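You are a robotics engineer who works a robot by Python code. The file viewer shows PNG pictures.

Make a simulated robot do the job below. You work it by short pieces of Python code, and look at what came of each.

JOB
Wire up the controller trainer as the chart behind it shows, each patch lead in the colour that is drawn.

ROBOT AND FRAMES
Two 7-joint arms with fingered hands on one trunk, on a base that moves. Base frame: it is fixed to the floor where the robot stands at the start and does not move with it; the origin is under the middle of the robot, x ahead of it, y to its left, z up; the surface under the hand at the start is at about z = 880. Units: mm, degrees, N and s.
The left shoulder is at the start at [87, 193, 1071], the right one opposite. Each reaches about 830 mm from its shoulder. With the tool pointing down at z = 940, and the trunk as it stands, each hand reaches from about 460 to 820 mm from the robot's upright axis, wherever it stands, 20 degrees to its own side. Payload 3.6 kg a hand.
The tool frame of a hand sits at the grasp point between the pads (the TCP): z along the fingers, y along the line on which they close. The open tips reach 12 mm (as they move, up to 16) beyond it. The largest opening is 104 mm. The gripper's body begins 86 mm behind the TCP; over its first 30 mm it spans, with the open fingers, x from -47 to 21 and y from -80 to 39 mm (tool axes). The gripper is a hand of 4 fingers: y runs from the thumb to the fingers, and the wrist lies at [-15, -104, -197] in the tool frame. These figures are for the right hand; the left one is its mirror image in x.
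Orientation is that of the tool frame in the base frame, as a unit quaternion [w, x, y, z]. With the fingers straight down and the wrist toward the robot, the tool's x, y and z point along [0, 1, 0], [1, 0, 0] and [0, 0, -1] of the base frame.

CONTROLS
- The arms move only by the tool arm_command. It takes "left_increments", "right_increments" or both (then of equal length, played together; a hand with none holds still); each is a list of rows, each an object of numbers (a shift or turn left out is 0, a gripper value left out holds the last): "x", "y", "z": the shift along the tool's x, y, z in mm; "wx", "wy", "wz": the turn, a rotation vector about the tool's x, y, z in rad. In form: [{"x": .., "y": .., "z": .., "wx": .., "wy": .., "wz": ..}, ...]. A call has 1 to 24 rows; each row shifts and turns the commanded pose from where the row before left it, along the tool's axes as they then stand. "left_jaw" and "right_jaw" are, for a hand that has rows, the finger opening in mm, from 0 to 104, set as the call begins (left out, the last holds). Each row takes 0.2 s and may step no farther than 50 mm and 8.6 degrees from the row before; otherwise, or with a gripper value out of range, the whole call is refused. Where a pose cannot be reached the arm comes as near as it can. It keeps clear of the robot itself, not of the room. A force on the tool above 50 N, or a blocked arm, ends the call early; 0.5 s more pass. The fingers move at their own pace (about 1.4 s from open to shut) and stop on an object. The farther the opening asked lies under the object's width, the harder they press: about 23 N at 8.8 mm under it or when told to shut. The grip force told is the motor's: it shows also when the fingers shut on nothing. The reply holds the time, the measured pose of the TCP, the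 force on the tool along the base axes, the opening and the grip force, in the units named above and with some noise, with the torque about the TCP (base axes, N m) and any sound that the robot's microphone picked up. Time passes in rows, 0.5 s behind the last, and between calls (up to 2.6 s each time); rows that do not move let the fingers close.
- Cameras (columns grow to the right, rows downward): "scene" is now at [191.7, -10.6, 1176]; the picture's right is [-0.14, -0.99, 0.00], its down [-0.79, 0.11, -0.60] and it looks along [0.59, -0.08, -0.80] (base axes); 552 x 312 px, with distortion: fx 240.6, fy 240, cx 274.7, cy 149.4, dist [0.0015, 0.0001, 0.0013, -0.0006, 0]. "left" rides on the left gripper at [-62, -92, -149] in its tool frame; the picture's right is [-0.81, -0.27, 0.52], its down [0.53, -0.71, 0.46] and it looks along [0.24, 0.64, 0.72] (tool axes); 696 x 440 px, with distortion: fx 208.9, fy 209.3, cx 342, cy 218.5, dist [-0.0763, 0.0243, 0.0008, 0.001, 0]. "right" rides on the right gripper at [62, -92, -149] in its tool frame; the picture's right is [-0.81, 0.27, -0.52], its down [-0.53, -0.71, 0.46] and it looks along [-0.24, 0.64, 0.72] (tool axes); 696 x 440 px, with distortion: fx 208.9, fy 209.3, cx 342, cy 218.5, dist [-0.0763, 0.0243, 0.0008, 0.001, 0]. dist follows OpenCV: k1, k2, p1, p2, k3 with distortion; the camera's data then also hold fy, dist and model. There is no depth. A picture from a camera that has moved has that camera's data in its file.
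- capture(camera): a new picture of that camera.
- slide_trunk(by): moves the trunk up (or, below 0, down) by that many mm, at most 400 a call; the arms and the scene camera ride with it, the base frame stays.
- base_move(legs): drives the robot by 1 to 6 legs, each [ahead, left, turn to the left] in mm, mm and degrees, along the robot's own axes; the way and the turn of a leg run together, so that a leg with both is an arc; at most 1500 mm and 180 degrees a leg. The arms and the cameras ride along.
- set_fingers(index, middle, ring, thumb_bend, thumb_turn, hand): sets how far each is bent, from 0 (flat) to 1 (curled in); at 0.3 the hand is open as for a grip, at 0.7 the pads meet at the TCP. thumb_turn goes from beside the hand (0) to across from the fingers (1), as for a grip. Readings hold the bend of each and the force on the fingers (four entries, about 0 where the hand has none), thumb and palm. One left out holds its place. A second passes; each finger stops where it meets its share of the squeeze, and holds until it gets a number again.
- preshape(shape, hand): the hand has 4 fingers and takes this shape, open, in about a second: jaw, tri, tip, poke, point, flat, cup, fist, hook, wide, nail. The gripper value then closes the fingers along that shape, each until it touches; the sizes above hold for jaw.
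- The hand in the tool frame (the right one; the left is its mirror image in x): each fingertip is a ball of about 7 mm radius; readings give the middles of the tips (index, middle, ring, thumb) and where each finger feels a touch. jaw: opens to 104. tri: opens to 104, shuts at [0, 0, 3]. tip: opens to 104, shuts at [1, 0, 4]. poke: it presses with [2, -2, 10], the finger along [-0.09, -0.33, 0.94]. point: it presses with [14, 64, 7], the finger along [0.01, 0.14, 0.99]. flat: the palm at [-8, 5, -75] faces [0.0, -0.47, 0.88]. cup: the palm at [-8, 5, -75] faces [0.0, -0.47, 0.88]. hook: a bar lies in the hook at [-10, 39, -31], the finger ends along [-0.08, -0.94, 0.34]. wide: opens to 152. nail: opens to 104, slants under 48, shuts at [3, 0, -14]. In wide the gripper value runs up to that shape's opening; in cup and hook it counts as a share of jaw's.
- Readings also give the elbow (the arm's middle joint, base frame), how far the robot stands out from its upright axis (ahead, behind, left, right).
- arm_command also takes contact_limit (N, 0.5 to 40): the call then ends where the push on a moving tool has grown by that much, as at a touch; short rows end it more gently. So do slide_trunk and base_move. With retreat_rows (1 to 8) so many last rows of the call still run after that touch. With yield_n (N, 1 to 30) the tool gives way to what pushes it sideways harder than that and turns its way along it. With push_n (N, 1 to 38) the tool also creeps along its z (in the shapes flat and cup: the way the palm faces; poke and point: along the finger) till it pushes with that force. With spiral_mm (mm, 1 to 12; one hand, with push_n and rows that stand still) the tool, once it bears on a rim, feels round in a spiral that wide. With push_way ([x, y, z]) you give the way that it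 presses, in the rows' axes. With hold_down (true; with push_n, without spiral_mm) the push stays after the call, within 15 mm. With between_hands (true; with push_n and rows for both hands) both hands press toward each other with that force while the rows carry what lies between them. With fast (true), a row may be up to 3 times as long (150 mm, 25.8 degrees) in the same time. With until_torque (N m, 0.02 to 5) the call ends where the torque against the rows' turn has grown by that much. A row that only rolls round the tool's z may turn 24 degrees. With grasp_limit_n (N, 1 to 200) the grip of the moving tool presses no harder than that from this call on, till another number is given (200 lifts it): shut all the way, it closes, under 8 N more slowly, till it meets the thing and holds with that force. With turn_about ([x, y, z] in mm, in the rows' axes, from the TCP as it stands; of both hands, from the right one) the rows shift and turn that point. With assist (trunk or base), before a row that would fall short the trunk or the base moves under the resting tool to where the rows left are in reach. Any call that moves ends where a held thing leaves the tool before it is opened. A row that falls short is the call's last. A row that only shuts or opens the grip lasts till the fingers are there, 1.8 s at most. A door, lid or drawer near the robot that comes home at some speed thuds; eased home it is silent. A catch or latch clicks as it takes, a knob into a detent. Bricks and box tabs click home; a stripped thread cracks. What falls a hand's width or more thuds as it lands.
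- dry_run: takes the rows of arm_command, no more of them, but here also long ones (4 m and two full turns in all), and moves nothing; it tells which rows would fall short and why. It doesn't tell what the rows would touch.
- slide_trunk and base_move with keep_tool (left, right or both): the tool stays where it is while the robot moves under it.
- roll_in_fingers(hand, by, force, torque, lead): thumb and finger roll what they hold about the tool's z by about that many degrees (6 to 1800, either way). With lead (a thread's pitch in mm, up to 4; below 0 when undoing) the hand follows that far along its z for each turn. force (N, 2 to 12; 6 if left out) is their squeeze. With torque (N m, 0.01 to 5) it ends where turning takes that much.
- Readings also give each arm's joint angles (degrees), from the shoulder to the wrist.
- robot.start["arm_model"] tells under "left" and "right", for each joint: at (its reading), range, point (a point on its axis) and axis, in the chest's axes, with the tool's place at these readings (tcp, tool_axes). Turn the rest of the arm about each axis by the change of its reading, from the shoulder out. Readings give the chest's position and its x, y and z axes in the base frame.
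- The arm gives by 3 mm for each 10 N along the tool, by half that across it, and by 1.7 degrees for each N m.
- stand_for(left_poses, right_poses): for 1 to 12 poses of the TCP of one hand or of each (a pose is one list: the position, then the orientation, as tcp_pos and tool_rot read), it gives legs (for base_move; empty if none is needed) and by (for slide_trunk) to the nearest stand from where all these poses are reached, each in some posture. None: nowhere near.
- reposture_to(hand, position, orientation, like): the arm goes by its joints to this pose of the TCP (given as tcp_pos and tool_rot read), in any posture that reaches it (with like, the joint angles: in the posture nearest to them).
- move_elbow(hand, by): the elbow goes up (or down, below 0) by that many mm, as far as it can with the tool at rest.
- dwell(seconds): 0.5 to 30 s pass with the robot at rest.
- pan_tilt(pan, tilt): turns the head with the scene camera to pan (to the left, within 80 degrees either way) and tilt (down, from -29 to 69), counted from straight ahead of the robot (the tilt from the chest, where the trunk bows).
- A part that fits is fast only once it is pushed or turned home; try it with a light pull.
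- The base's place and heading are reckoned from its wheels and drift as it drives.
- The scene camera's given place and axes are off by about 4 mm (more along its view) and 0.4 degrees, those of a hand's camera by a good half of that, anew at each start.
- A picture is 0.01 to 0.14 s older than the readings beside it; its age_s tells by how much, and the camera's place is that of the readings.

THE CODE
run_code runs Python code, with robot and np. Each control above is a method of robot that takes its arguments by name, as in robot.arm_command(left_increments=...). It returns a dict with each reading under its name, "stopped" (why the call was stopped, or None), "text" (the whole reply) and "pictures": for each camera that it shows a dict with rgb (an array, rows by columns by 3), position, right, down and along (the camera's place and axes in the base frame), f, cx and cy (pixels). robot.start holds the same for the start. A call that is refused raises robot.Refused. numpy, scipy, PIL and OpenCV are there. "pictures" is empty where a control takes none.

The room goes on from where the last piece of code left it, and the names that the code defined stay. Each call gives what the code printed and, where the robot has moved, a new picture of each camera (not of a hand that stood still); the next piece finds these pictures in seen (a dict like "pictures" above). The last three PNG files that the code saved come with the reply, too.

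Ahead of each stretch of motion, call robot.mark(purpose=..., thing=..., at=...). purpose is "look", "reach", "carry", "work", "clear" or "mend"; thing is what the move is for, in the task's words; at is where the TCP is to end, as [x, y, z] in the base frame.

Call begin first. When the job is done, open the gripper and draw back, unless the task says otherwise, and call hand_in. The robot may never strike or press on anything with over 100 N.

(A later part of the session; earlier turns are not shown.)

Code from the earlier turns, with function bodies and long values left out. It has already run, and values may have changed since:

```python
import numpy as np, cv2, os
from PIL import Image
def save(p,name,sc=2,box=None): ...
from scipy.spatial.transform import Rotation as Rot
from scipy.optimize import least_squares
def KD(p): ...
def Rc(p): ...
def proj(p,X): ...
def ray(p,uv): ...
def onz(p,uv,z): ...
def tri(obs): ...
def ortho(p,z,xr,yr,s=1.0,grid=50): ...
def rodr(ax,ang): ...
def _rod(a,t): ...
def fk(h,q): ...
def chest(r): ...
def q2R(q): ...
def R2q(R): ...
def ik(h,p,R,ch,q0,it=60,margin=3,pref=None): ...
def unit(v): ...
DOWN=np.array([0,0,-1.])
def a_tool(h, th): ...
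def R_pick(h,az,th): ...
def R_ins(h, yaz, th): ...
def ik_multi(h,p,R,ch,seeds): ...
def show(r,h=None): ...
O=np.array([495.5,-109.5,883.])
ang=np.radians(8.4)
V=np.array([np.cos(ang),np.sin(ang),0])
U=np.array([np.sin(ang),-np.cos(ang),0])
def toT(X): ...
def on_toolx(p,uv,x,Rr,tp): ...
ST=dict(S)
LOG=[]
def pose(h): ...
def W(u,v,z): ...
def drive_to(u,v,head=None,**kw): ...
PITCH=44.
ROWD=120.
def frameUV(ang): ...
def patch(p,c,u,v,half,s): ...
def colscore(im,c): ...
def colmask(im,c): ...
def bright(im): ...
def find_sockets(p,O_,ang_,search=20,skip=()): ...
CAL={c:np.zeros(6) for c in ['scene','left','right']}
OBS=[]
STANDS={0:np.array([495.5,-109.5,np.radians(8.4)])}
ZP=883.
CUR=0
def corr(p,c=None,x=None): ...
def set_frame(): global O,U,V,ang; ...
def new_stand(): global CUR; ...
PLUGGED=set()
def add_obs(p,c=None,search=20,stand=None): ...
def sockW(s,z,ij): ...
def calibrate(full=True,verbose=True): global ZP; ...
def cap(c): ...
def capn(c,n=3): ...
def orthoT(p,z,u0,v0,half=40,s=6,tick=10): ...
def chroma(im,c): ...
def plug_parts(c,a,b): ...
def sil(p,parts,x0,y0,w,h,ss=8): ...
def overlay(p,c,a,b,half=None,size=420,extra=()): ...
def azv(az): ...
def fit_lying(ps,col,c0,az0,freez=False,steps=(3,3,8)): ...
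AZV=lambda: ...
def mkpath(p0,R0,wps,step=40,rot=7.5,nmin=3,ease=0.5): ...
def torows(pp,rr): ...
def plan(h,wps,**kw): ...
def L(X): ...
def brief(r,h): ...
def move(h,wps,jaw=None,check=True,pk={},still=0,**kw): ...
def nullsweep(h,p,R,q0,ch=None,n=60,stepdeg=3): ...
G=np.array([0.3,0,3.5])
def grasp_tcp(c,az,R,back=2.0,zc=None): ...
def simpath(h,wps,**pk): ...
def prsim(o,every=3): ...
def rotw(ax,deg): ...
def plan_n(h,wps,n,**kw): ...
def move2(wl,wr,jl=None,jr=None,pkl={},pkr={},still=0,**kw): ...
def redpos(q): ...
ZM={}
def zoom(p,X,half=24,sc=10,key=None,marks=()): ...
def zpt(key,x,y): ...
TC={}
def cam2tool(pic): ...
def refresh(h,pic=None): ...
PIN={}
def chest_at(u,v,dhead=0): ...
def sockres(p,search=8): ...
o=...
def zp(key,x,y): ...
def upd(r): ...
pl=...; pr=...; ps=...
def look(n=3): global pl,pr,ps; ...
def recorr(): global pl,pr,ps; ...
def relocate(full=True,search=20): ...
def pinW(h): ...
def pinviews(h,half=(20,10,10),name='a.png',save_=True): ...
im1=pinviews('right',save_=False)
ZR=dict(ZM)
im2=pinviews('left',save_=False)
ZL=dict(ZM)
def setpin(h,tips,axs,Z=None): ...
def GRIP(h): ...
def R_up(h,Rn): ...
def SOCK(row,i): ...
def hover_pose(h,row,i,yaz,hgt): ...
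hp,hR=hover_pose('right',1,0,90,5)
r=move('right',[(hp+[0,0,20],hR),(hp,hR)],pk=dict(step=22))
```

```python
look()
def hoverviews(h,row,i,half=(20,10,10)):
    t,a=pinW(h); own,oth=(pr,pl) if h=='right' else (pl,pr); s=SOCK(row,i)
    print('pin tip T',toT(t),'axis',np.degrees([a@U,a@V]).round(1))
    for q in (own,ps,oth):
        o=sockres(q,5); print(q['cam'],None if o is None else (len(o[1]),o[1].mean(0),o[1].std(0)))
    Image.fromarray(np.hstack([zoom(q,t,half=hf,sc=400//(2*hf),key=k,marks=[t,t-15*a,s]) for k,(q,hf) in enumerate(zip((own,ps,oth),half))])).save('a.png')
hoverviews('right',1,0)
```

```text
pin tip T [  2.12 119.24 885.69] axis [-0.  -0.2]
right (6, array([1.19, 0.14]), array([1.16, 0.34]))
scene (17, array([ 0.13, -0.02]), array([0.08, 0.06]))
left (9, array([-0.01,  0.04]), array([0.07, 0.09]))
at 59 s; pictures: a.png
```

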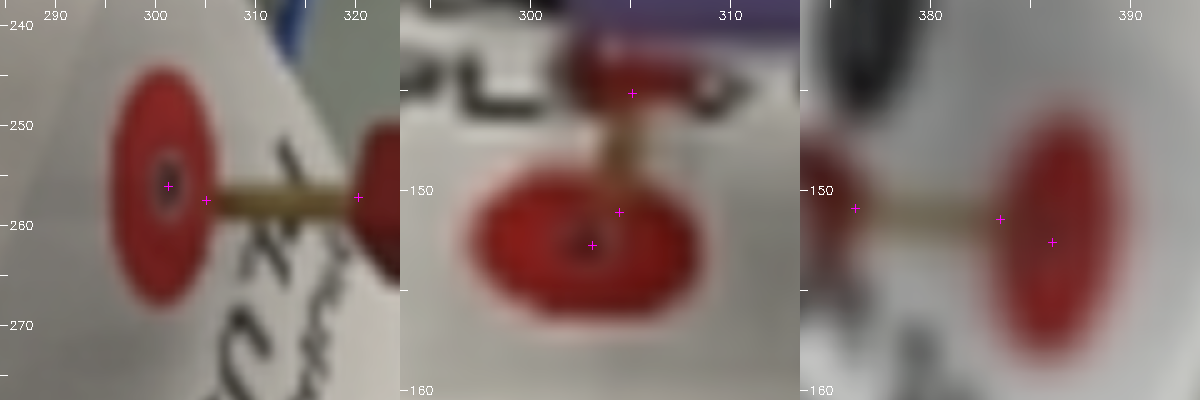

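```python
def shift(h,d,n=1,**kw):
    p,R=pose(h); dd=R.T@np.array(d)/n
    still=kw.pop('still',0)
    r=upd(robot.arm_command(**{h+'_increments':[dict(x=float(dd[0]),y=float(dd[1]),z=float(dd[2]))]*n+[{'x':0.}]*still},**kw))
    t,a=pinW(h); print('t',r['time'],'stop',(r['stopped'] or '')[:70],'| tip',toT(t)-[0,0,ZP],'F',r[h+'_ft_force'],'Tq',r[h+'_wrist_torque'],'w',r[h+'_gripper_width'],'ff',r[h+'_finger forces'][0],r[h+'_finger forces'][4])
    std=('time','left_','right_','trunk travel','robot x','stands out','chest','head pan','stops so far','left joints allow','right joints allow','stopped in row')
    ex=[l for l in r['text'].split('\n') if not l.startswith(std)]
    if ex: print('EXTRA',ex)
    return r
robot.mark(purpose="work", thing="red plug into SUPPLY PLUS", at=L(hp-[0,0,20]))
s=SOCK(1,0); t,a=pinW('right')
r=shift('right',s+[0,0,2.5]-t)
t,a=pinW('right'); d=s-t; print(d)
if np.linalg.norm(d[:2])<1.0:
    r=shift('right',[d[0],d[1],d[2]-6],n=4,contact_limit=4)
look(); hoverviews('right',1,0)
```

```text
t 60.0 stop  | tip [ -1.2  119.58   1.69] F [-0.3, 0.2, 0.6] Tq [-0.01, 0.01, -0.02] w 5.0 ff 21.9 21.9
[ 0.61 -1.11 -1.69]
pin tip T [ -0.54 120.96 884.5 ] axis [-0.1 -0.1]
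right (5, array([-0.62, -0.9 ]), array([0.16, 0.29]))
scene (18, array([ 0.15, -0.01]), array([0.1 , 0.07]))
left (9, array([-0.09,  0.05]), array([0.09, 0.13]))
at 60 s; pictures: scene, right, a.png
```

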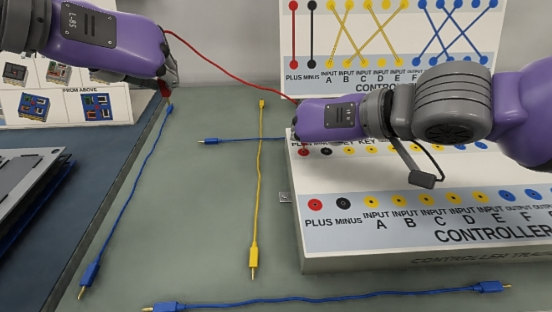

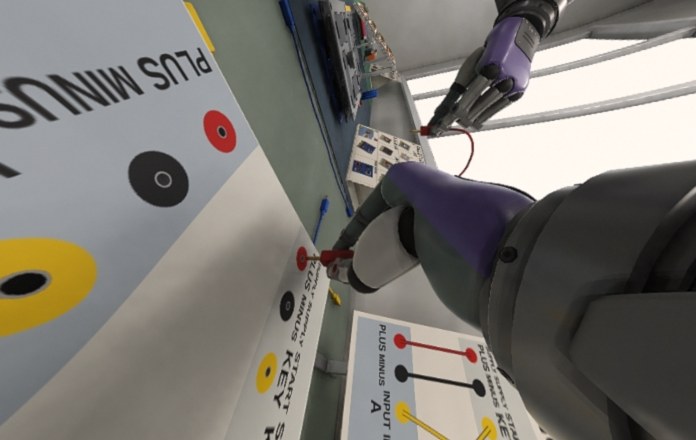

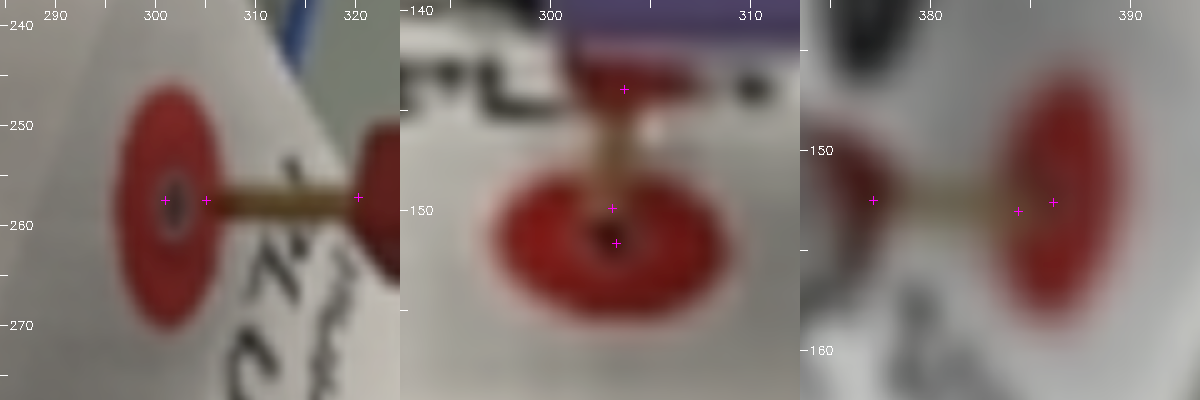

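```python
for k in range(8):
    q=cap('right'); refresh('right',q); print(toT(pinW('right')[0])-[0,0,ZP],q['age_s'])
look(); hoverviews('right',1,0)
```

```text
[ -0.54 120.96   3.62] 0.026
[ -0.54 120.96   3.62] 0.026
[ -0.54 120.96   3.62] 0.026
[ -0.54 120.96   3.62] 0.026
[ -0.54 120.96   3.62] 0.026
[ -0.54 120.96   3.62] 0.026
[ -0.54 120.96   3.62] 0.026
[ -0.54 120.96   3.62] 0.026
pin tip T [ -0.54 120.96 884.5 ] axis [-0.1 -0.1]
right (5, array([-0.62, -0.89]), array([0.16, 0.29]))
scene (17, array([ 0.15, -0.01]), array([0.1 , 0.07]))
left (10, array([-0.1 ,  0.03]), array([0.1 , 0.13]))
at 60 s; pictures: a.png
```

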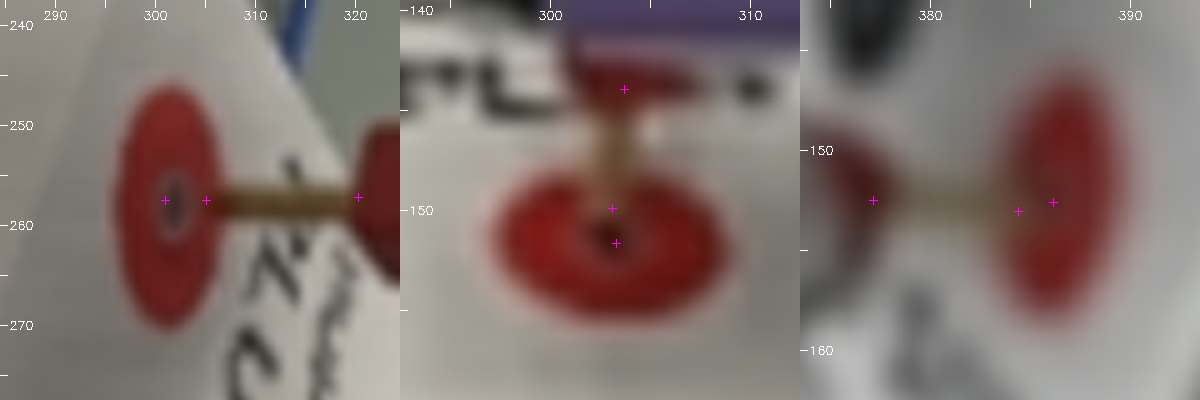

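```python
def from_tool(pic,p,R):
    h=pic['cam']; raw=dict(pic['raw']); raw['position']=p+R@TC[h][0]; M=(R@TC[h][1]).T; raw['right'],raw['down'],raw['along']=M
    return corr(raw,h)
for l in LOG[-4:]:
    print(l['time'],toT(l['right_tcp_pos']),toT(l['left_tcp_pos']),l['chest position'],l['right_tool_rot'])
print('cam',toT(cam2tool(pr)[0]),toT(cam2tool(pl)[0]), np.round(R2q(cam2tool(pr)[1]),4))
print('reply cam',toT(cam2tool(corr(r['pictures']['right'],'right'))[0]))
o=sockres(corr(r['pictures']['right'],'right'),5); print(np.c_[o[0],o[1]].T, r['pictures']['right']['age_s'])
o=sockres(pr,5); print(np.c_[o[0],o[1]].T)
o=sockres(from_tool(pr,np.array(LOG[-1]['right_tcp_pos']),cam2tool(pr)[1]),5); print(np.c_[o[0],o[1]].T)
```

```text
55.1 [ 15.2  120.93 987.2 ] [-216.43  114.82 1029.2 ] [129.8, -85.7, 1086.1] [0.381, -0.066, 0.922, 0.029]
56.2 [ 15.5  120.88 987.2 ] [-216.14  114.77 1029.3 ] [129.8, -85.9, 1086.1] [0.381, -0.066, 0.922, 0.029]
57.4 [  2.06 120.6  917.  ] [-216.14  114.77 1029.3 ] [128.8, -85.2, 1087.2] [0.359, -0.048, 0.927, 0.096]
60.0 [ -1.05 119.61 915.9 ] [-216.14  114.77 1029.6 ] [130.5, -86.1, 1082.9] [0.357, -0.048, 0.928, 0.097]
cam [ -0.44 120.85 917.83] [-217.34  114.76 1031.67] [ 0.36 -0.05  0.93  0.1 ]
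Traceback (most recent call last):
  File "code40", line 8, in <module>
    print('reply cam',toT(cam2tool(corr(r['pictures']['right'],'right'))[0]))
                                        ~~~~~~~~~~~~~^^^^^^^^^
KeyError: 'right'
at 60 s; pictures: none, as the robot has not moved
```

```python
for k in range(2):
    r=upd(robot.dwell(seconds=0.5)); pr=capn('right')
    print(r['time'],'read',toT(r['right_tcp_pos']),'cam',toT(cam2tool(pr)[0]),r['chest position'],r['right_joint angles'],r['right_tool_rot'],['%.4f'%t for t in R2q(cam2tool(pr)[1])])
    o=sockres(pr,5); print(np.c_[o[0],o[1]].T)
o=sockres(from_tool(pr,np.array(r['right_tcp_pos'])+[0,0,2],cam2tool(pr)[1]),5); print(np.c_[o[0],o[1]].T)
```

```text
60.7 read [ -0.93 119.69 915.9 ] cam [ -0.31 120.95 917.85] [130.4, -86.1, 1082.9] [-47.6, 120.2, 76.7, 124.8, 62.0, -25.4, -18.4] [0.357, -0.048, 0.928, 0.097] ['0.3588', '-0.0497', '0.9271', '0.0969']
[[ 0.    0.    1.    1.    1.  ]
 [ 0.    1.    0.    1.    2.  ]
 [-0.54 -0.51 -0.8  -0.81 -0.88]
 [-0.67 -1.06 -0.64 -0.86 -1.5 ]]
61.4 read [ -0.83 119.67 915.9 ] cam [ -0.31 120.95 917.86] [130.4, -86.1, 1082.9] [-47.6, 120.2, 76.7, 124.8, 62.0, -25.4, -18.4] [0.357, -0.048, 0.928, 0.097] ['0.3588', '-0.0497', '0.9270', '0.0969']
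[[ 0.    0.    1.    1.    1.  ]
 [ 0.    1.    0.    1.    2.  ]
 [-0.46 -0.41 -0.75 -0.78 -0.84]
 [-0.67 -1.07 -0.65 -0.88 -1.53]]
[[ 0.    0.    1.    1.    1.  ]
 [ 0.    1.    0.    1.    2.  ]
 [ 0.35  1.1  -0.42 -0.33 -0.2 ]
 [ 1.97  2.29  0.61  0.43 -0.24]]
at 62 s; pictures: scene
```

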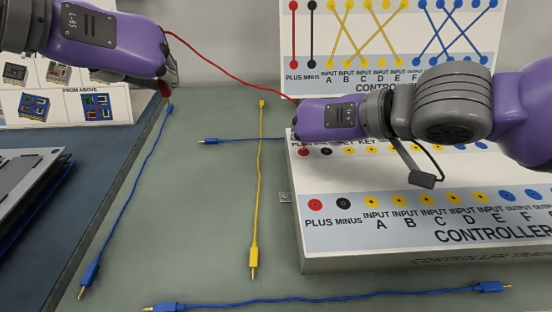

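```python
def localize(pic,search=6,verbose=False,sp=1.2,sr=0.2):
    pic=corr(pic); d=find_sockets(pic,O,ang,search=search,skip=PLUGGED)
    if len(d)<2:
        if verbose: print(pic['cam'],'no sockets')
        return pic
    ij=np.array(list(d.keys())); uv=np.array([x[0] for x in d.values()]); X=sockW(STANDS[CUR],ZP,ij); c=pic['cam']
    dist=np.linalg.norm(X-pic['position'],axis=1); sg=np.sqrt(0.12**2+(0.15*pic['f']/dist)**2)[:,None]
    def res(x): return np.r_[((proj(corr(pic,c,CAL[c]+x),X)-uv)/sg).ravel(),x/np.array([sp,sp,sp,sr,sr,sr])]
    f=least_squares(res,np.zeros(6),loss='soft_l1',f_scale=2); out=corr(pic,c,CAL[c]+f.x); out['delta']=f.x; out['n']=len(d)
    if verbose: print(c,len(d),'delta',f.x,'rms %.2f'%np.sqrt(((proj(out,X)-uv)**2).mean()))
    return out
def cam2tool(pic):
    h=pic['cam']; x=CAL[h]; R0=Rot.from_rotvec(np.radians(x[3:])).as_matrix().T@Rc(pic); pos=pic['position']-x[:3]@R0
    u_,_,vt=np.linalg.svd(R0.T@TC[h][1].T); R=u_@vt
    return pos-R@TC[h][0],R
def look(n=3,loc=True,verbose=False):
    global ps,pr,pl
    ps=capn('scene',n); pr=capn('right',n); pl=capn('left',n)
    if loc: ps,pr,pl=[localize(q,verbose=verbose) for q in (ps,pr,pl)]
    refresh('left',pl); refresh('right',pr)
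def hoverviews(h,row,i,half=(20,10,10)):
    t,a=pinW(h); own,oth=(pr,pl) if h=='right' else (pl,pr); s=SOCK(row,i)
    print('pin tip - socket (u,v,z)',toT(t)-toT(s),'axis',np.degrees([a@U,a@V]).round(1))
    Image.fromarray(np.hstack([zoom(q,t,half=hf,sc=400//(2*hf),key=k,marks=[t,t-15*a,s]) for k,(q,hf) in enumerate(zip((own,ps,oth),half))])).save('a.png')
Zl={k:(localize(v[0],verbose=True),)+v[1:] for k,v in ZR.items()}
def setpin(h,tips,axs,Z=None):
    Z=Z or ZM
    def z_(k,x,y):
        p,x0,y0,sc,size=Z[k]; return p,((x%size+0.5)/sc-0.5+x0,(y%size+0.5)/sc-0.5+y0)
    T=[z_(k,*t) for k,t in enumerate(tips) if t is not None]
    tip=least_squares(lambda X:np.concatenate([(proj(p,X)[0]-uv)*(2 if p['cam']==h else 1) for p,uv in T]),tri(T)[0]).x; res=[np.round(proj(p,tip)[0]-uv,1) for p,uv in T]
    N=[]
    for k,(t,b) in enumerate(zip(tips,axs)):
        if t is None or b is None: continue
        p,u1=z_(k,*t); _,u2=z_(k,*b); d=ray(p,[u1,u2]); N.append(np.cross(d[0],d[1])*100)
    p,R=cam2tool(Z[0][0]); a0=unit(tip-p-R@GRIP(h))
    M=np.vstack(N+[1.5*(np.eye(3)-np.outer(a0,a0))]); a=np.linalg.svd(M)[2][-1]; a*=np.sign(a@a0)
    PIN[h]=(R.T@(tip-p),R.T@a)
    print(h,'tip T',toT(tip),res,'axis uv',np.degrees([a@U,a@V]).round(1),'plane res',[round(float(np.degrees(unit(n)@a)),1) for n in N],'tool',PIN[h],'dir from grip',R.T@a0)
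setpin('right',[(138,214),(628,282),(1078,178)],[(285,211),(630,165),(935,175)],Zl)
look(verbose=True); hoverviews('right',1,0)
```

```text
right 6 delta [-0.17  0.11 -0.16 -0.03 -0.07 -0.02] rms 0.05
scene 21 delta [ 0.01  0.21  0.84 -0.02 -0.06  0.01] rms 0.05
left 13 delta [-0.84  0.66 -0.07 -0.06 -0.06 -0.08] rms 0.05
right tip T [ 20.82 123.13 954.26] [array([-0., -0.]), array([ 0.1, -0.2]), array([-0.2,  0.2])] axis uv [8.2 1.4] plane res [-0.3, 1.8, -0.5] tool (array([22.12, -4.87, 24.39]), array([ 0.68, -0.14,  0.72])) dir from grip [ 0.71 -0.12  0.7 ]
scene 18 delta [-0.01  0.71  0.58 -0.09 -0.06  0.02] rms 0.07
right 5 delta [-0.51 -0.4   0.54 -0.03  0.06 -0.06] rms 0.06
left 9 delta [-0.63  0.66 -0.29 -0.04 -0.03 -0.06] rms 0.06
pin tip - socket (u,v,z) [-0.9   1.19  2.87] axis [ 0.  -0.5]
at 62 s; pictures: a.png
```

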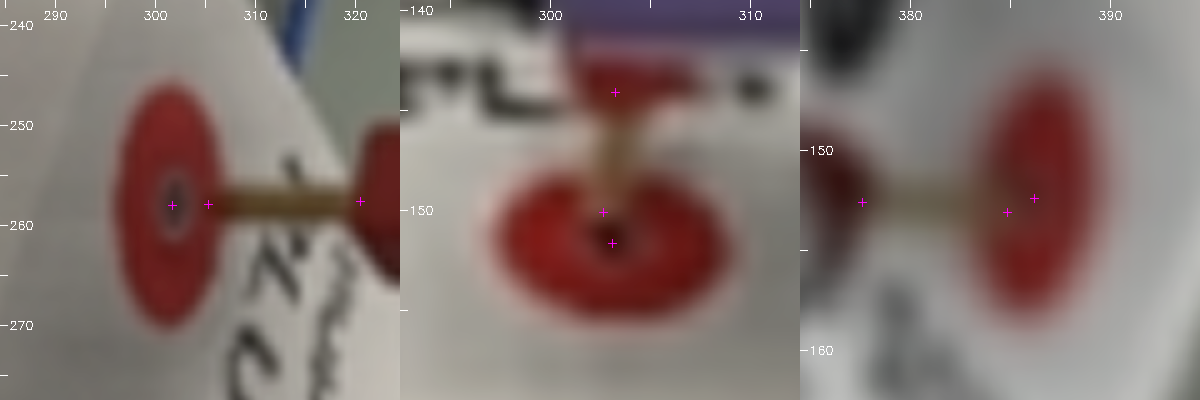

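```python
def rows_world(h,ds):
    p,R=pose(h); return [dict(zip('xyz',[float(t) for t in R.T@np.array(d)])) for d in ds]
def doworld(h,ds,**kw):
    t0,_=pinW(h); p0=np.array(LOG[-1][h+'_tcp_pos'])
    r=upd(robot.arm_command(**{h+'_increments':rows_world(h,ds)},**kw))
    d=np.array(r[h+'_tcp_pos'])-p0; F=np.array(r[h+'_ft_force'])
    print('t',r['time'],'stop',(r['stopped'] or '')[:70],'| moved uvz',np.array([d@U,d@V,d[2]]),'F uvz',np.array([F@U,F@V,F[2]]),'Tq',r[h+'_wrist_torque'],'w',r[h+'_gripper_width'],'ff',r[h+'_finger forces'][0],r[h+'_finger forces'][4])
    std=('time','left_','right_','trunk travel','robot x','stands out','chest','head pan','stops so far','left joints allow','right joints allow','stopped in row')
    ex=[l for l in r['text'].split('\n') if not l.startswith(std)]
    if ex: print('EXTRA',ex)
    return r
r=doworld('right',[0.6*U-1.0*V+[0,0,-1]]+[[0,0,-2.5]]*4,contact_limit=5)
look(); hoverviews('right',1,0)
```

```text
t 63.1 stop  | moved uvz [ 0.02  0.1  -8.9 ] F uvz [-0.3  -0.56  0.8 ] Tq [0.02, 0.0, -0.02] w 5.0 ff 22.7 21.8
pin tip - socket (u,v,z) [-0.21  0.48 -7.39] axis [-0.  -0.5]
at 63 s; pictures: scene, right, a.png
```

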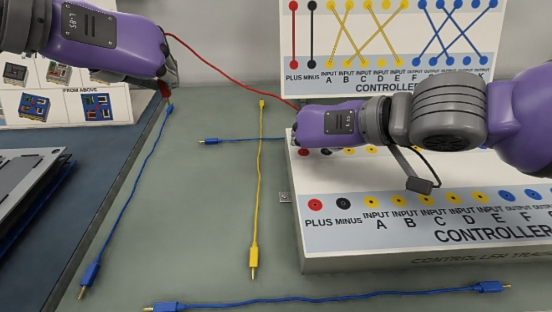

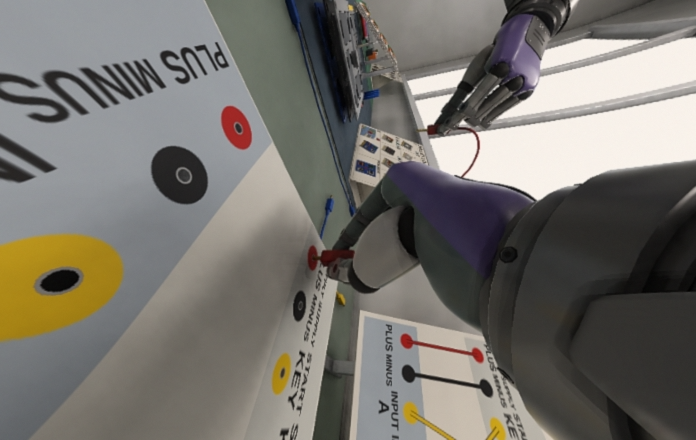

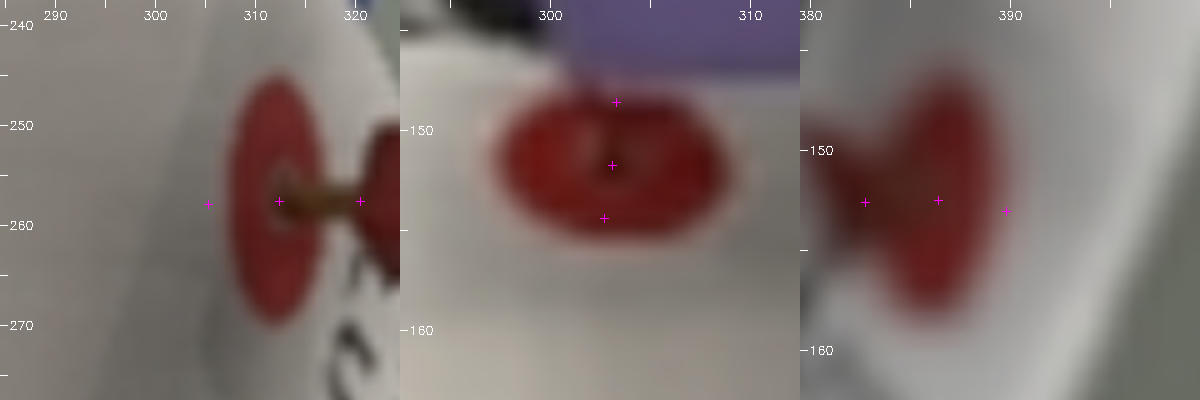

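```python
r=doworld('right',[[0,0,-2]]*6,contact_limit=10)
look(); hoverviews('right',1,0)
```

```text
t 65.1 stop stopped in row 6 (right hand): the force on the tool changed by as muc | moved uvz [-2.07 -0.87 -7.1 ] F uvz [ 1.79 -0.81  3.7 ] Tq [0.01, 0.0, 0.02] w 4.7 ff 21.9 22.7
pin tip - socket (u,v,z) [ -2.03  -0.25 -12.3 ] axis [-0.2 -0.3]
at 65 s; pictures: scene, right, a.png
```

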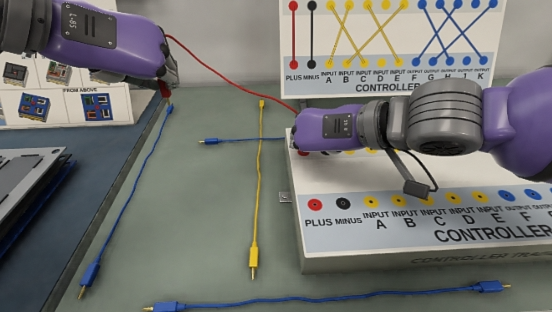

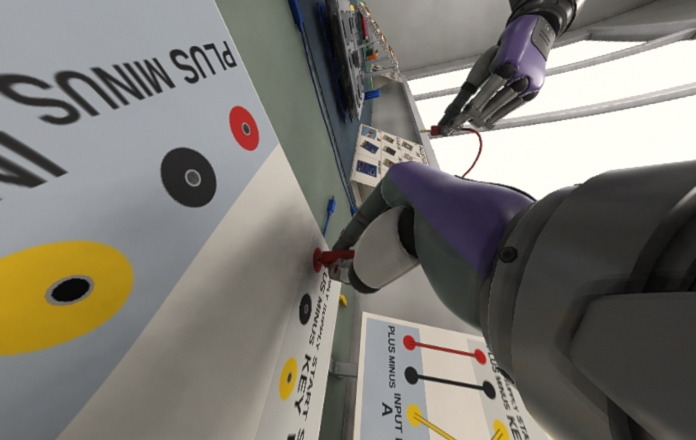

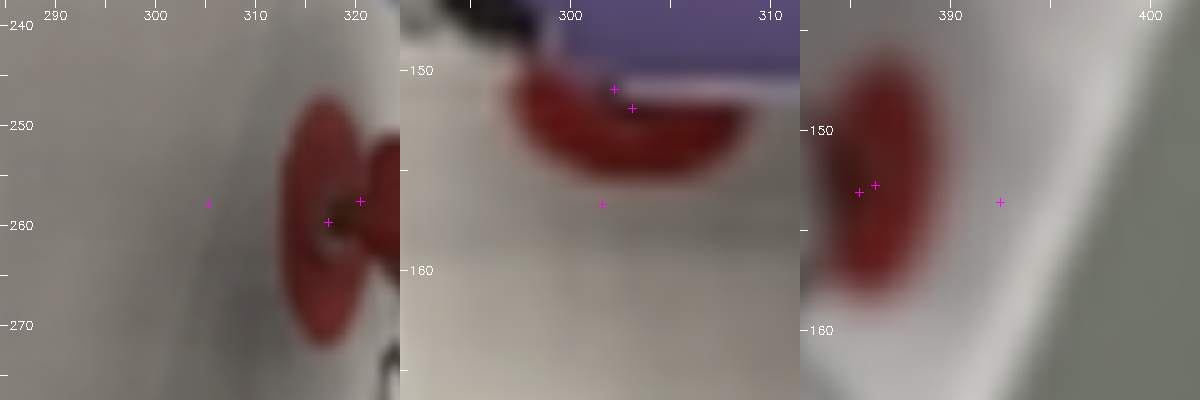

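```python
r=doworld('right',[1.0*U+[0,0,-1.5]]*2+[[0,0,-1.5]]*5,contact_limit=16)
look(); hoverviews('right',1,0)
```

```text
t 66.8 stop  | moved uvz [ 2.05 -0.45 -3.3 ] F uvz [-1.45 -1.38 10.4 ] Tq [0.11, -0.02, 0.0] w 4.7 ff 23.8 22.6
EXTRA ['heard: snap']
pin tip - socket (u,v,z) [ -1.12  -0.25 -17.77] axis [-0.4  0. ]
at 67 s; pictures: scene, right, a.png
```

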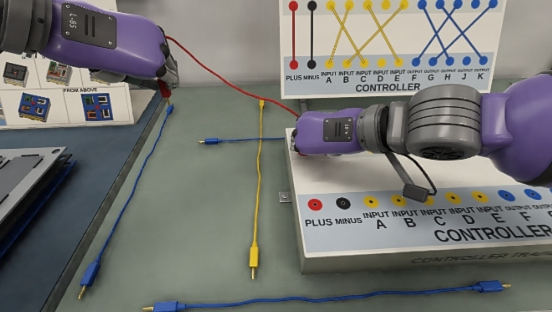

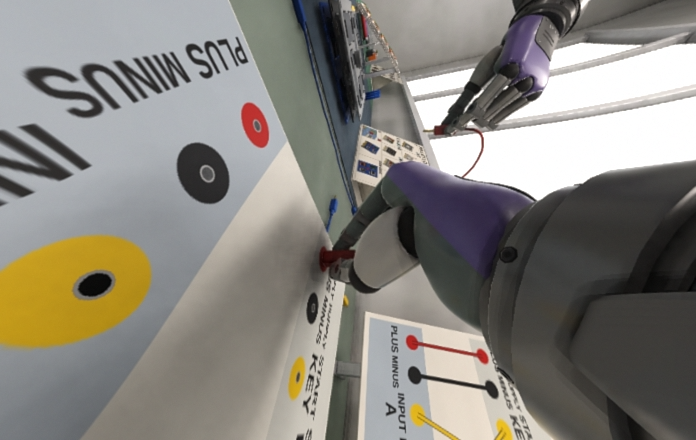

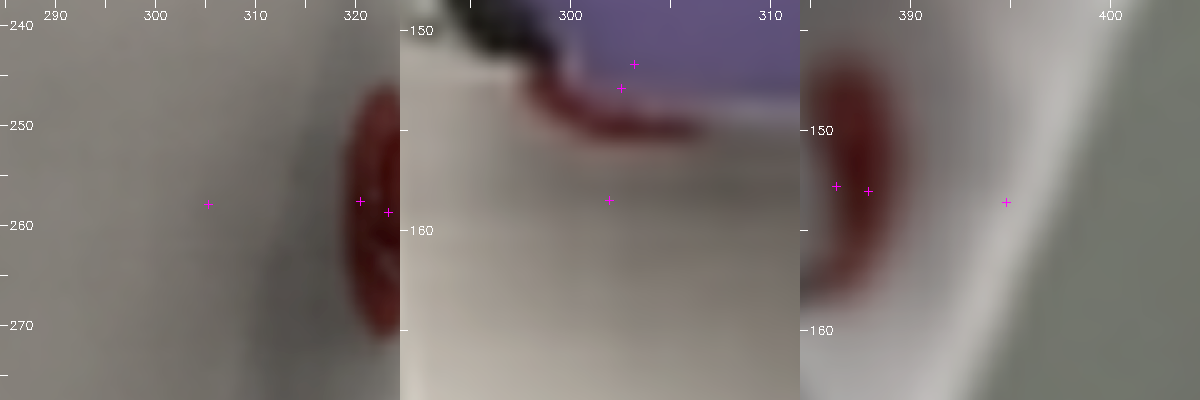

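```python
robot.mark(purpose="work", thing="red plug in SUPPLY PLUS: light pull", at=L(pose('right')[0]+[0,0,3]))
r=doworld('right',[[0,0,2]]*3+[[0,0,0]]*2)
look(); hoverviews('right',1,0)
```

```text
t 67.9 stop  | moved uvz [0.4  0.54 0.5 ] F uvz [-4.25  1.83  1.7 ] Tq [0.04, 0.0, 0.02] w 4.8 ff 24.7 21.1
pin tip - socket (u,v,z) [ -0.48  -0.88 -16.81] axis [-0.2 -0.3]
at 68 s; pictures: scene, a.png
```

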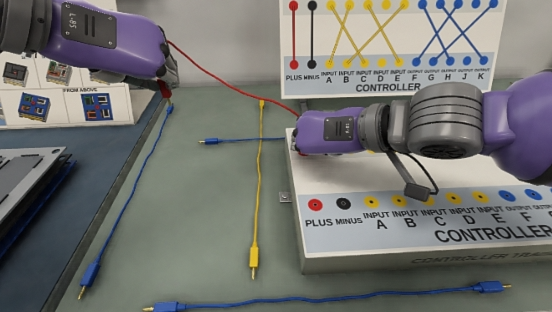

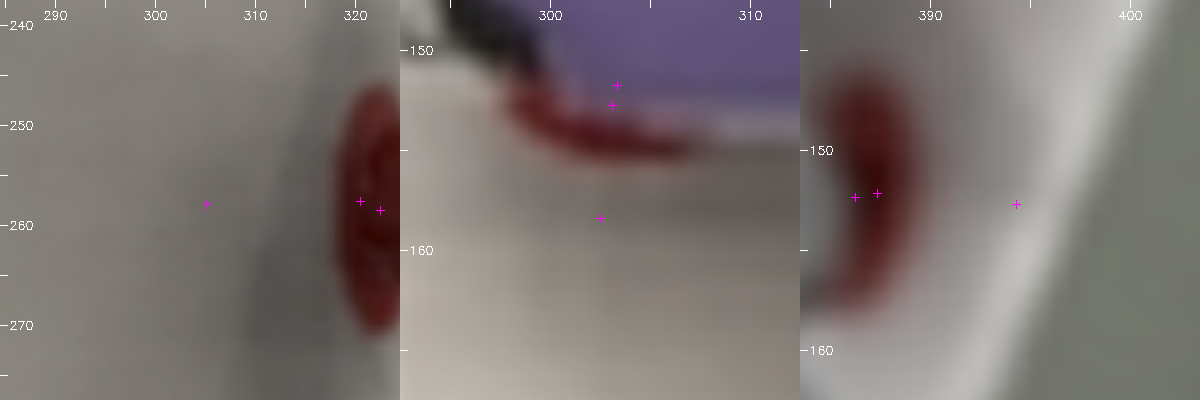

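```python
r=doworld('right',[-0.7*U+0.3*V+[0,0,1.7]]*2+[[0,0,0]]*2)
look(); hoverviews('right',1,0)
```

```text
t 68.8 stop  | moved uvz [0.25 0.87 0.6 ] F uvz [-0.84 -1.99 -3.9 ] Tq [0.01, 0.02, 0.04] w 4.8 ff 23.5 21.9
pin tip - socket (u,v,z) [ -0.84   0.16 -15.84] axis [-0.1 -0.5]
at 69 s; pictures: scene, a.png
```

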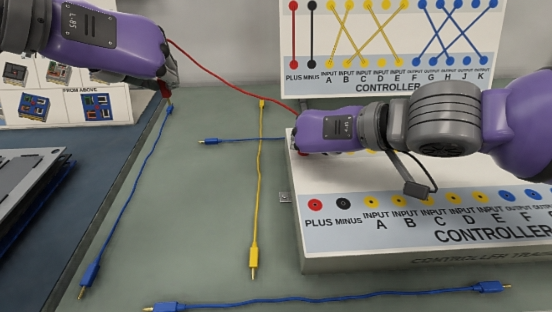

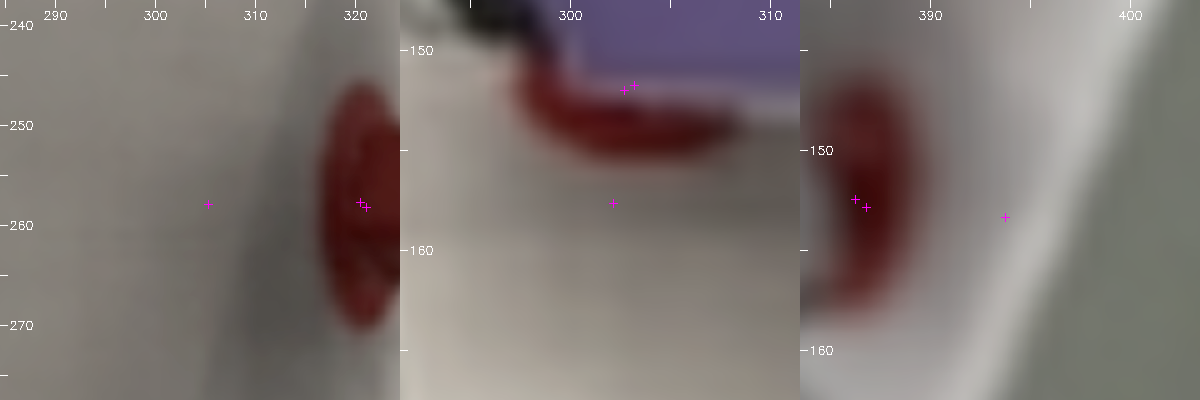

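```python
PLUGGED.add((1,0))
def move2(wl,wr,jl=None,jr=None,pkl={},pkr={},still=0,pre=0,**kw):
    n=max(len(plan('left',wl,**pkl)),len(plan('right',wr,**pkr)))
    while True:
        a=plan('left',wl,nmin=n,**pkl); b=plan('right',wr,nmin=n,**pkr)
        if len(a)==len(b): break
        n=max(len(a),len(b))
    z=[{'x':0.}]; a=z*pre+a+z*still; b=z*pre+b+z*still
    d=robot.dry_run(left_increments=a[:24],right_increments=b[:24])
    if 'every row is in reach' not in d['text']: print('DRY:',d['text']); return None
    for k in range(0,len(a),24):
        arg=dict(left_increments=a[k:k+24],right_increments=b[k:k+24])
        if jl is not None: arg['left_jaw']=float(jl)
        if jr is not None: arg['right_jaw']=float(jr)
        r=upd(robot.arm_command(**arg,**kw))
        if r['stopped']: break
    for h,w in (('left',wl),('right',wr)):
        brief(r,h); print('   err',pose(h)[0]-w[-1][0])
    return r
def brief(r,h):
    p,R=pose(h)
    print(h,'t',r.get('time'),'stop:',r['stopped'],'| T',toT(p).round(1),'F',r[h+'_ft_force'],'w',r[h+'_gripper_width'],'ff',r[h+'_finger forces'][0],'q',np.round(r[h+'_joint angles']).astype(int),'elbowT',toT(r[h+'_elbow']).round())
    std=('time','left_','right_','trunk travel','robot x','stands out','chest','head pan','stops so far','left joints allow','right joints allow','stopped in row')
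    ex=[l for l in r['text'].split('\n') if not l.startswith(std)]
    if ex: print('EXTRA',ex)
def release(h,jaw=28,back=45,up=25):
    p,R=pose(h); e=R[:,2].copy(); e[2]=0; e=unit(e)
    rows=[{'x':0.}]*3+plan(h,[(p-back*e+[0,0,up],R)],step=25)
    r=upd(robot.arm_command(**{h+'_increments':rows,h+'_jaw':float(jaw)})); brief(r,h); return r
robot.mark(purpose="clear", thing="red plug in SUPPLY PLUS", at=L(W(0,75,925)))
r=release('right')
setpin('left',[(325,580),(645,715),(868,611)],[(190,598),(607,580),(1062,606)],{k:(localize(v[0]),)+v[1:] for k,v in ZL.items()})
hp,hR=hover_pose('left',0,0,-110,25)
robot.mark(purpose="carry", thing="red plug to controller PLUS", at=L(hp))
refresh('right'); refresh('left'); Ri=R_ins('right',AZV()+90,45)
r=move2([(hp-30*U+[0,0,35],hR),(hp,hR)],[(W(70,55,965),Ri),(W(200,60,1000),Ri)],pkl=dict(step=30))
```

```text
right t 71.8 stop: None | T [  7.   75.2 925.1] F [-0.4, 0.2, 0.3] w 29.5 ff 0.1 q [-43 114  73 135  56 -27 -11] elbowT [ 387. -184. 1099.]
left tip T [-217.53  116.13  993.69] [array([-0.1,  0. ]), array([-0.3,  0.9]), array([0. , 0.2])] axis uv [-1.1 -2.3] plane res [-0.0, 0.6, 0.2] tool (array([-26.43,  -0.19,  28.  ]), array([-0.73, -0.02,  0.68])) dir from grip [-0.71  0.02  0.71]
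left t 74.7 stop: None | T [  1.4  -2.1 944.6] F [1.3, -0.3, -0.3] w 10.6 ff 9.2 q [113  35 -76 138  54 -55 -16] elbowT [-431.  -61. 1025.]
   err [ 0.5  -2.77  0.3 ]
right t 74.7 stop: None | T [198.1  60.3 998.4] F [0.6, 0.0, 0.1] w 29.5 ff 0.0 q [-20  87  71 124 114 -51 -77] elbowT [ 429. -317. 1077.]
   err [-0.02  1.95 -1.6 ]
at 75 s; pictures: scene, right, left
```

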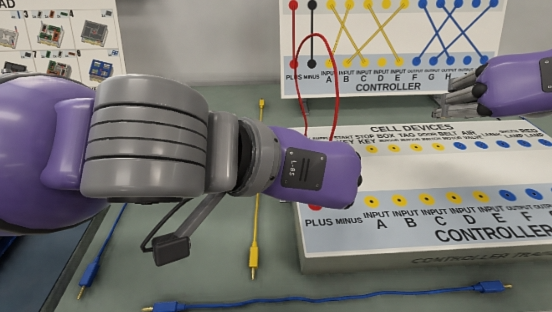

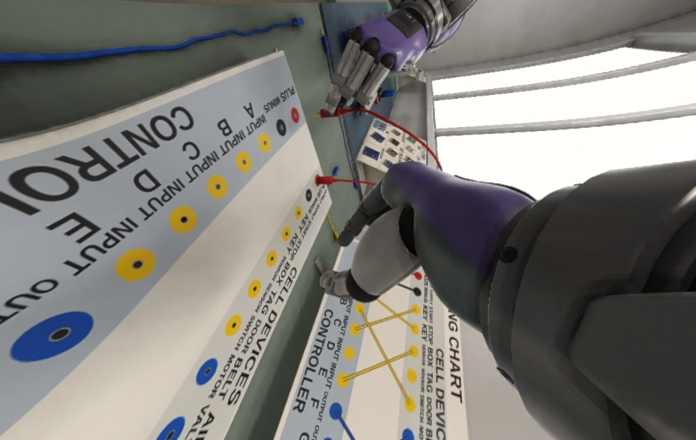

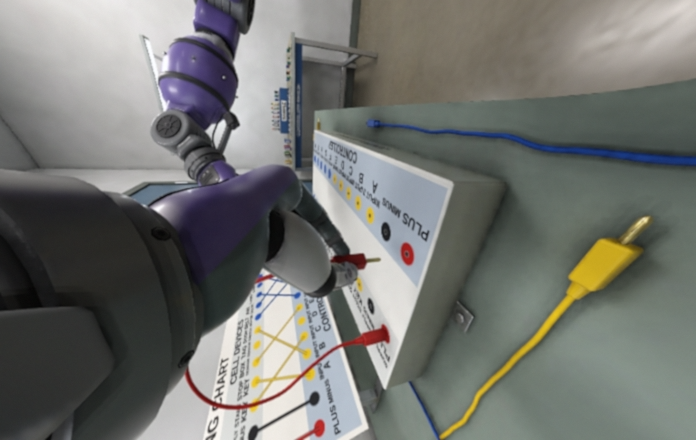

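```python
look(verbose=True); hoverviews('left',0,0,half=(25,10,10))
```

```text
scene 16 delta [ 0.14  0.2   0.95 -0.   -0.07  0.01] rms 0.04
right 15 delta [ 0.5   0.01  1.91 -0.05 -0.06 -0.08] rms 0.04
left 8 delta [-1.07  0.98  1.88  0.01 -0.07 -0.06] rms 0.06
pin tip - socket (u,v,z) [ 2.31  1.34 27.41] axis [0.1 0.1]
at 75 s; pictures: a.png
```

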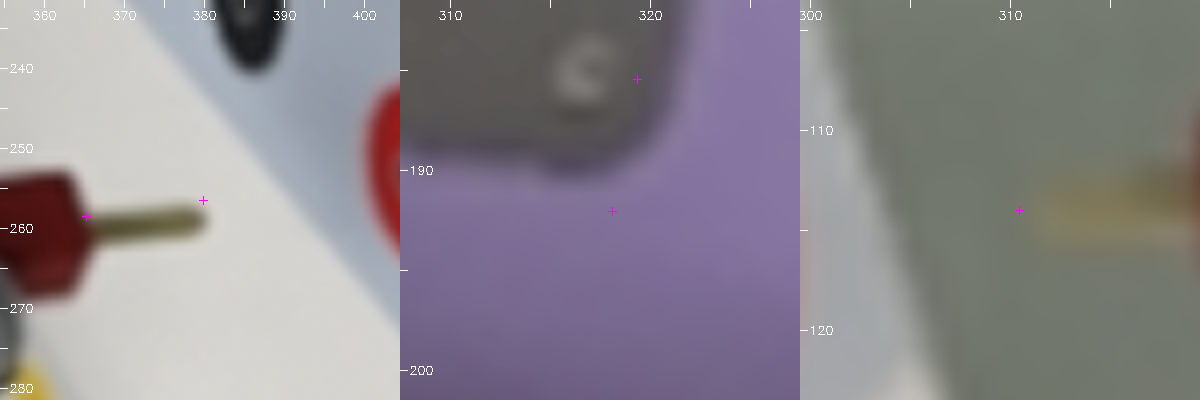

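```python
setpin('left',[(207,219),None,(1025,212)],[(95,231),None,(1190,205)])
hp,hR=hover_pose('left',0,0,-110,4)
r=move('left',[(hp,hR)],pk=dict(step=12))
look(verbose=True); hoverviews('left',0,0)
```

```text
left tip T [  0.43   2.58 908.4 ] [array([ 0.1, -0.1]), array([0.5, 0.3])] axis uv [-4.5 -1.9] plane res [0.1, 1.4] tool (array([-25.96,  -2.37,  28.27]), array([-0.77, -0.08,  0.63])) dir from grip [-0.7  -0.04  0.72]
left t 75.7 stop: None | T [ -4.5  -7.2 920. ] F [-0.6, -0.2, 0.2] w 9.7 ff 9.3 q [106  39 -78 140  42 -50 -15] elbowT [-447.  -81.  998.]
   err [-2.77  1.38 -2.96] deg 0.14
scene 18 delta [ 0.08  0.13  0.42 -0.02 -0.03  0.  ] rms 0.06
right 15 delta [ 0.66  0.44  1.16 -0.04 -0.08  0.02] rms 0.04
left 5 delta [-1.02  0.19  1.54  0.24 -0.15 -0.1 ] rms 0.10
pin tip - socket (u,v,z) [-1.4  -0.45  3.02] axis [-0.2 -0. ]
at 76 s; pictures: scene, left, a.png
```

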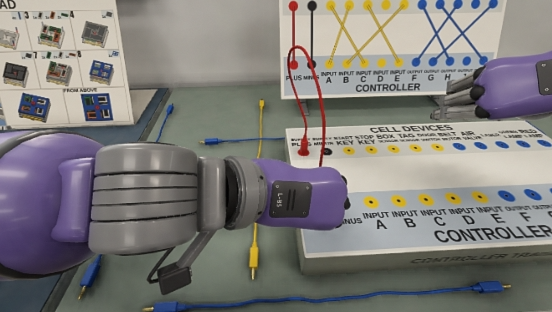

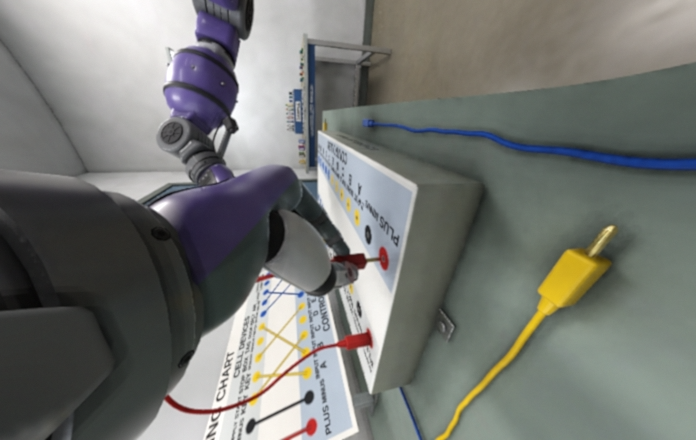

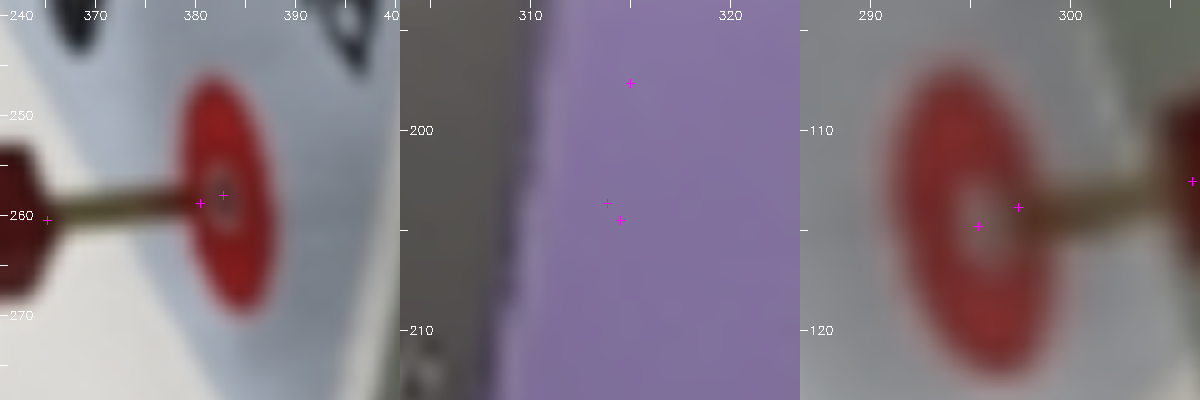

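```python
robot.mark(purpose="work", thing="red plug into controller PLUS", at=L(hp-[0,0,20]))
r=doworld('left',[1.1*U-0.2*V+[0,0,-1]]+[[0,0,-2.5]]*4,contact_limit=4)
look(); hoverviews('left',0,0)
```

```text
t 77.7 stop stopped in row 5 (left hand): the force on the tool changed by as much | moved uvz [ 2.44  1.21 -9.4 ] F uvz [-1.51  1.27 -3.1 ] Tq [0.04, 0.06, 0.03] w 7.1 ff 21.7 22.6
pin tip - socket (u,v,z) [ 0.81  0.26 -7.4 ] axis [-0.3 -0. ]
at 78 s; pictures: scene, left, a.png
```

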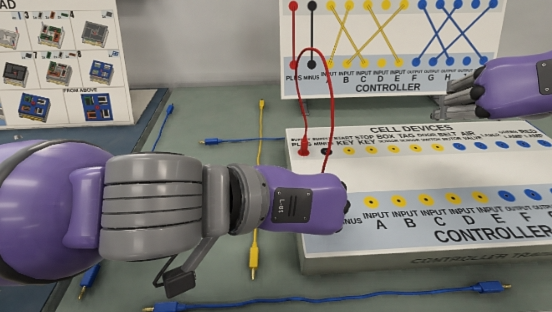

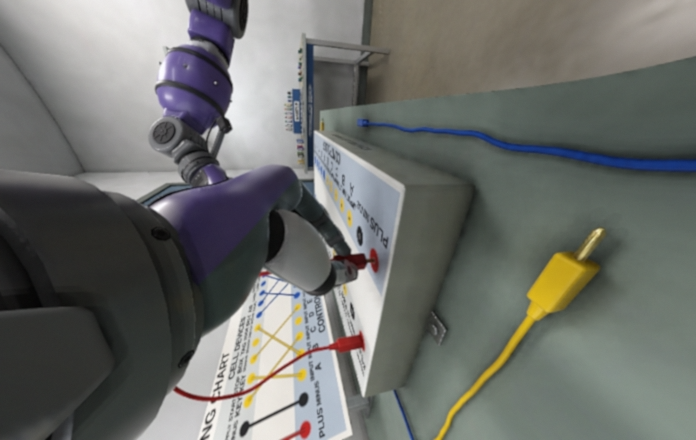

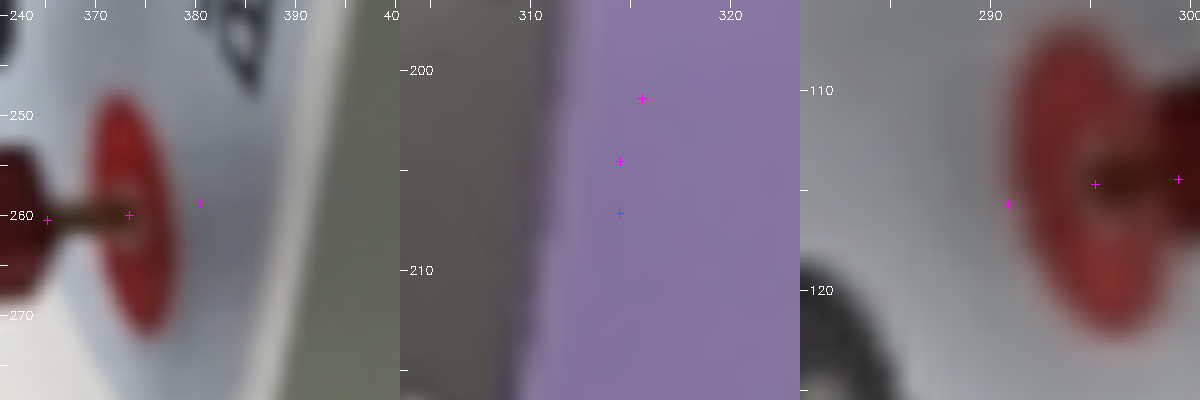

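```python
r=doworld('left',[[0,0,-2.5]]*7,contact_limit=19)
snap='snap' in r['text']
look(); hoverviews('left',0,0)
def pulltest(h,pull=3.0,k=1.45):
    F=np.array(LOG[-1][h+'_ft_force']); dz=(F[2]+pull)/k; lat=np.array([F[0],F[1],0])*0.25
    robot.mark(purpose="work", thing="plug: light pull", at=L(pose(h)[0]+[0,0,2]))
    n=max(2,int(np.ceil(dz/3)))
    return doworld(h,[(lat+[0,0,dz])/n]*n+[[0,0,0]]*2)
if snap:
    r=pulltest('left'); look(); hoverviews('left',0,0)
```

```text
t 79.7 stop  | moved uvz [ -0.26  -0.36 -10.8 ] F uvz [-2.33 -0.01 14.7 ] Tq [0.02, 0.02, 0.03] w 7.9 ff 21.6 23.7
EXTRA ['heard: snap']
pin tip - socket (u,v,z) [  0.04  -0.53 -18.33] axis [0.3 0.7]
t 81.1 stop  | moved uvz [-0.27  3.19  2.6 ] F uvz [-1.48  0.86 -4.6 ] Tq [0.09, 0.02, -0.01] w 7.3 ff 19.7 20.6
pin tip - socket (u,v,z) [ -1.38   1.06 -14.18] axis [-0.2  0.1]
at 81 s; pictures: scene, left, a.png
```

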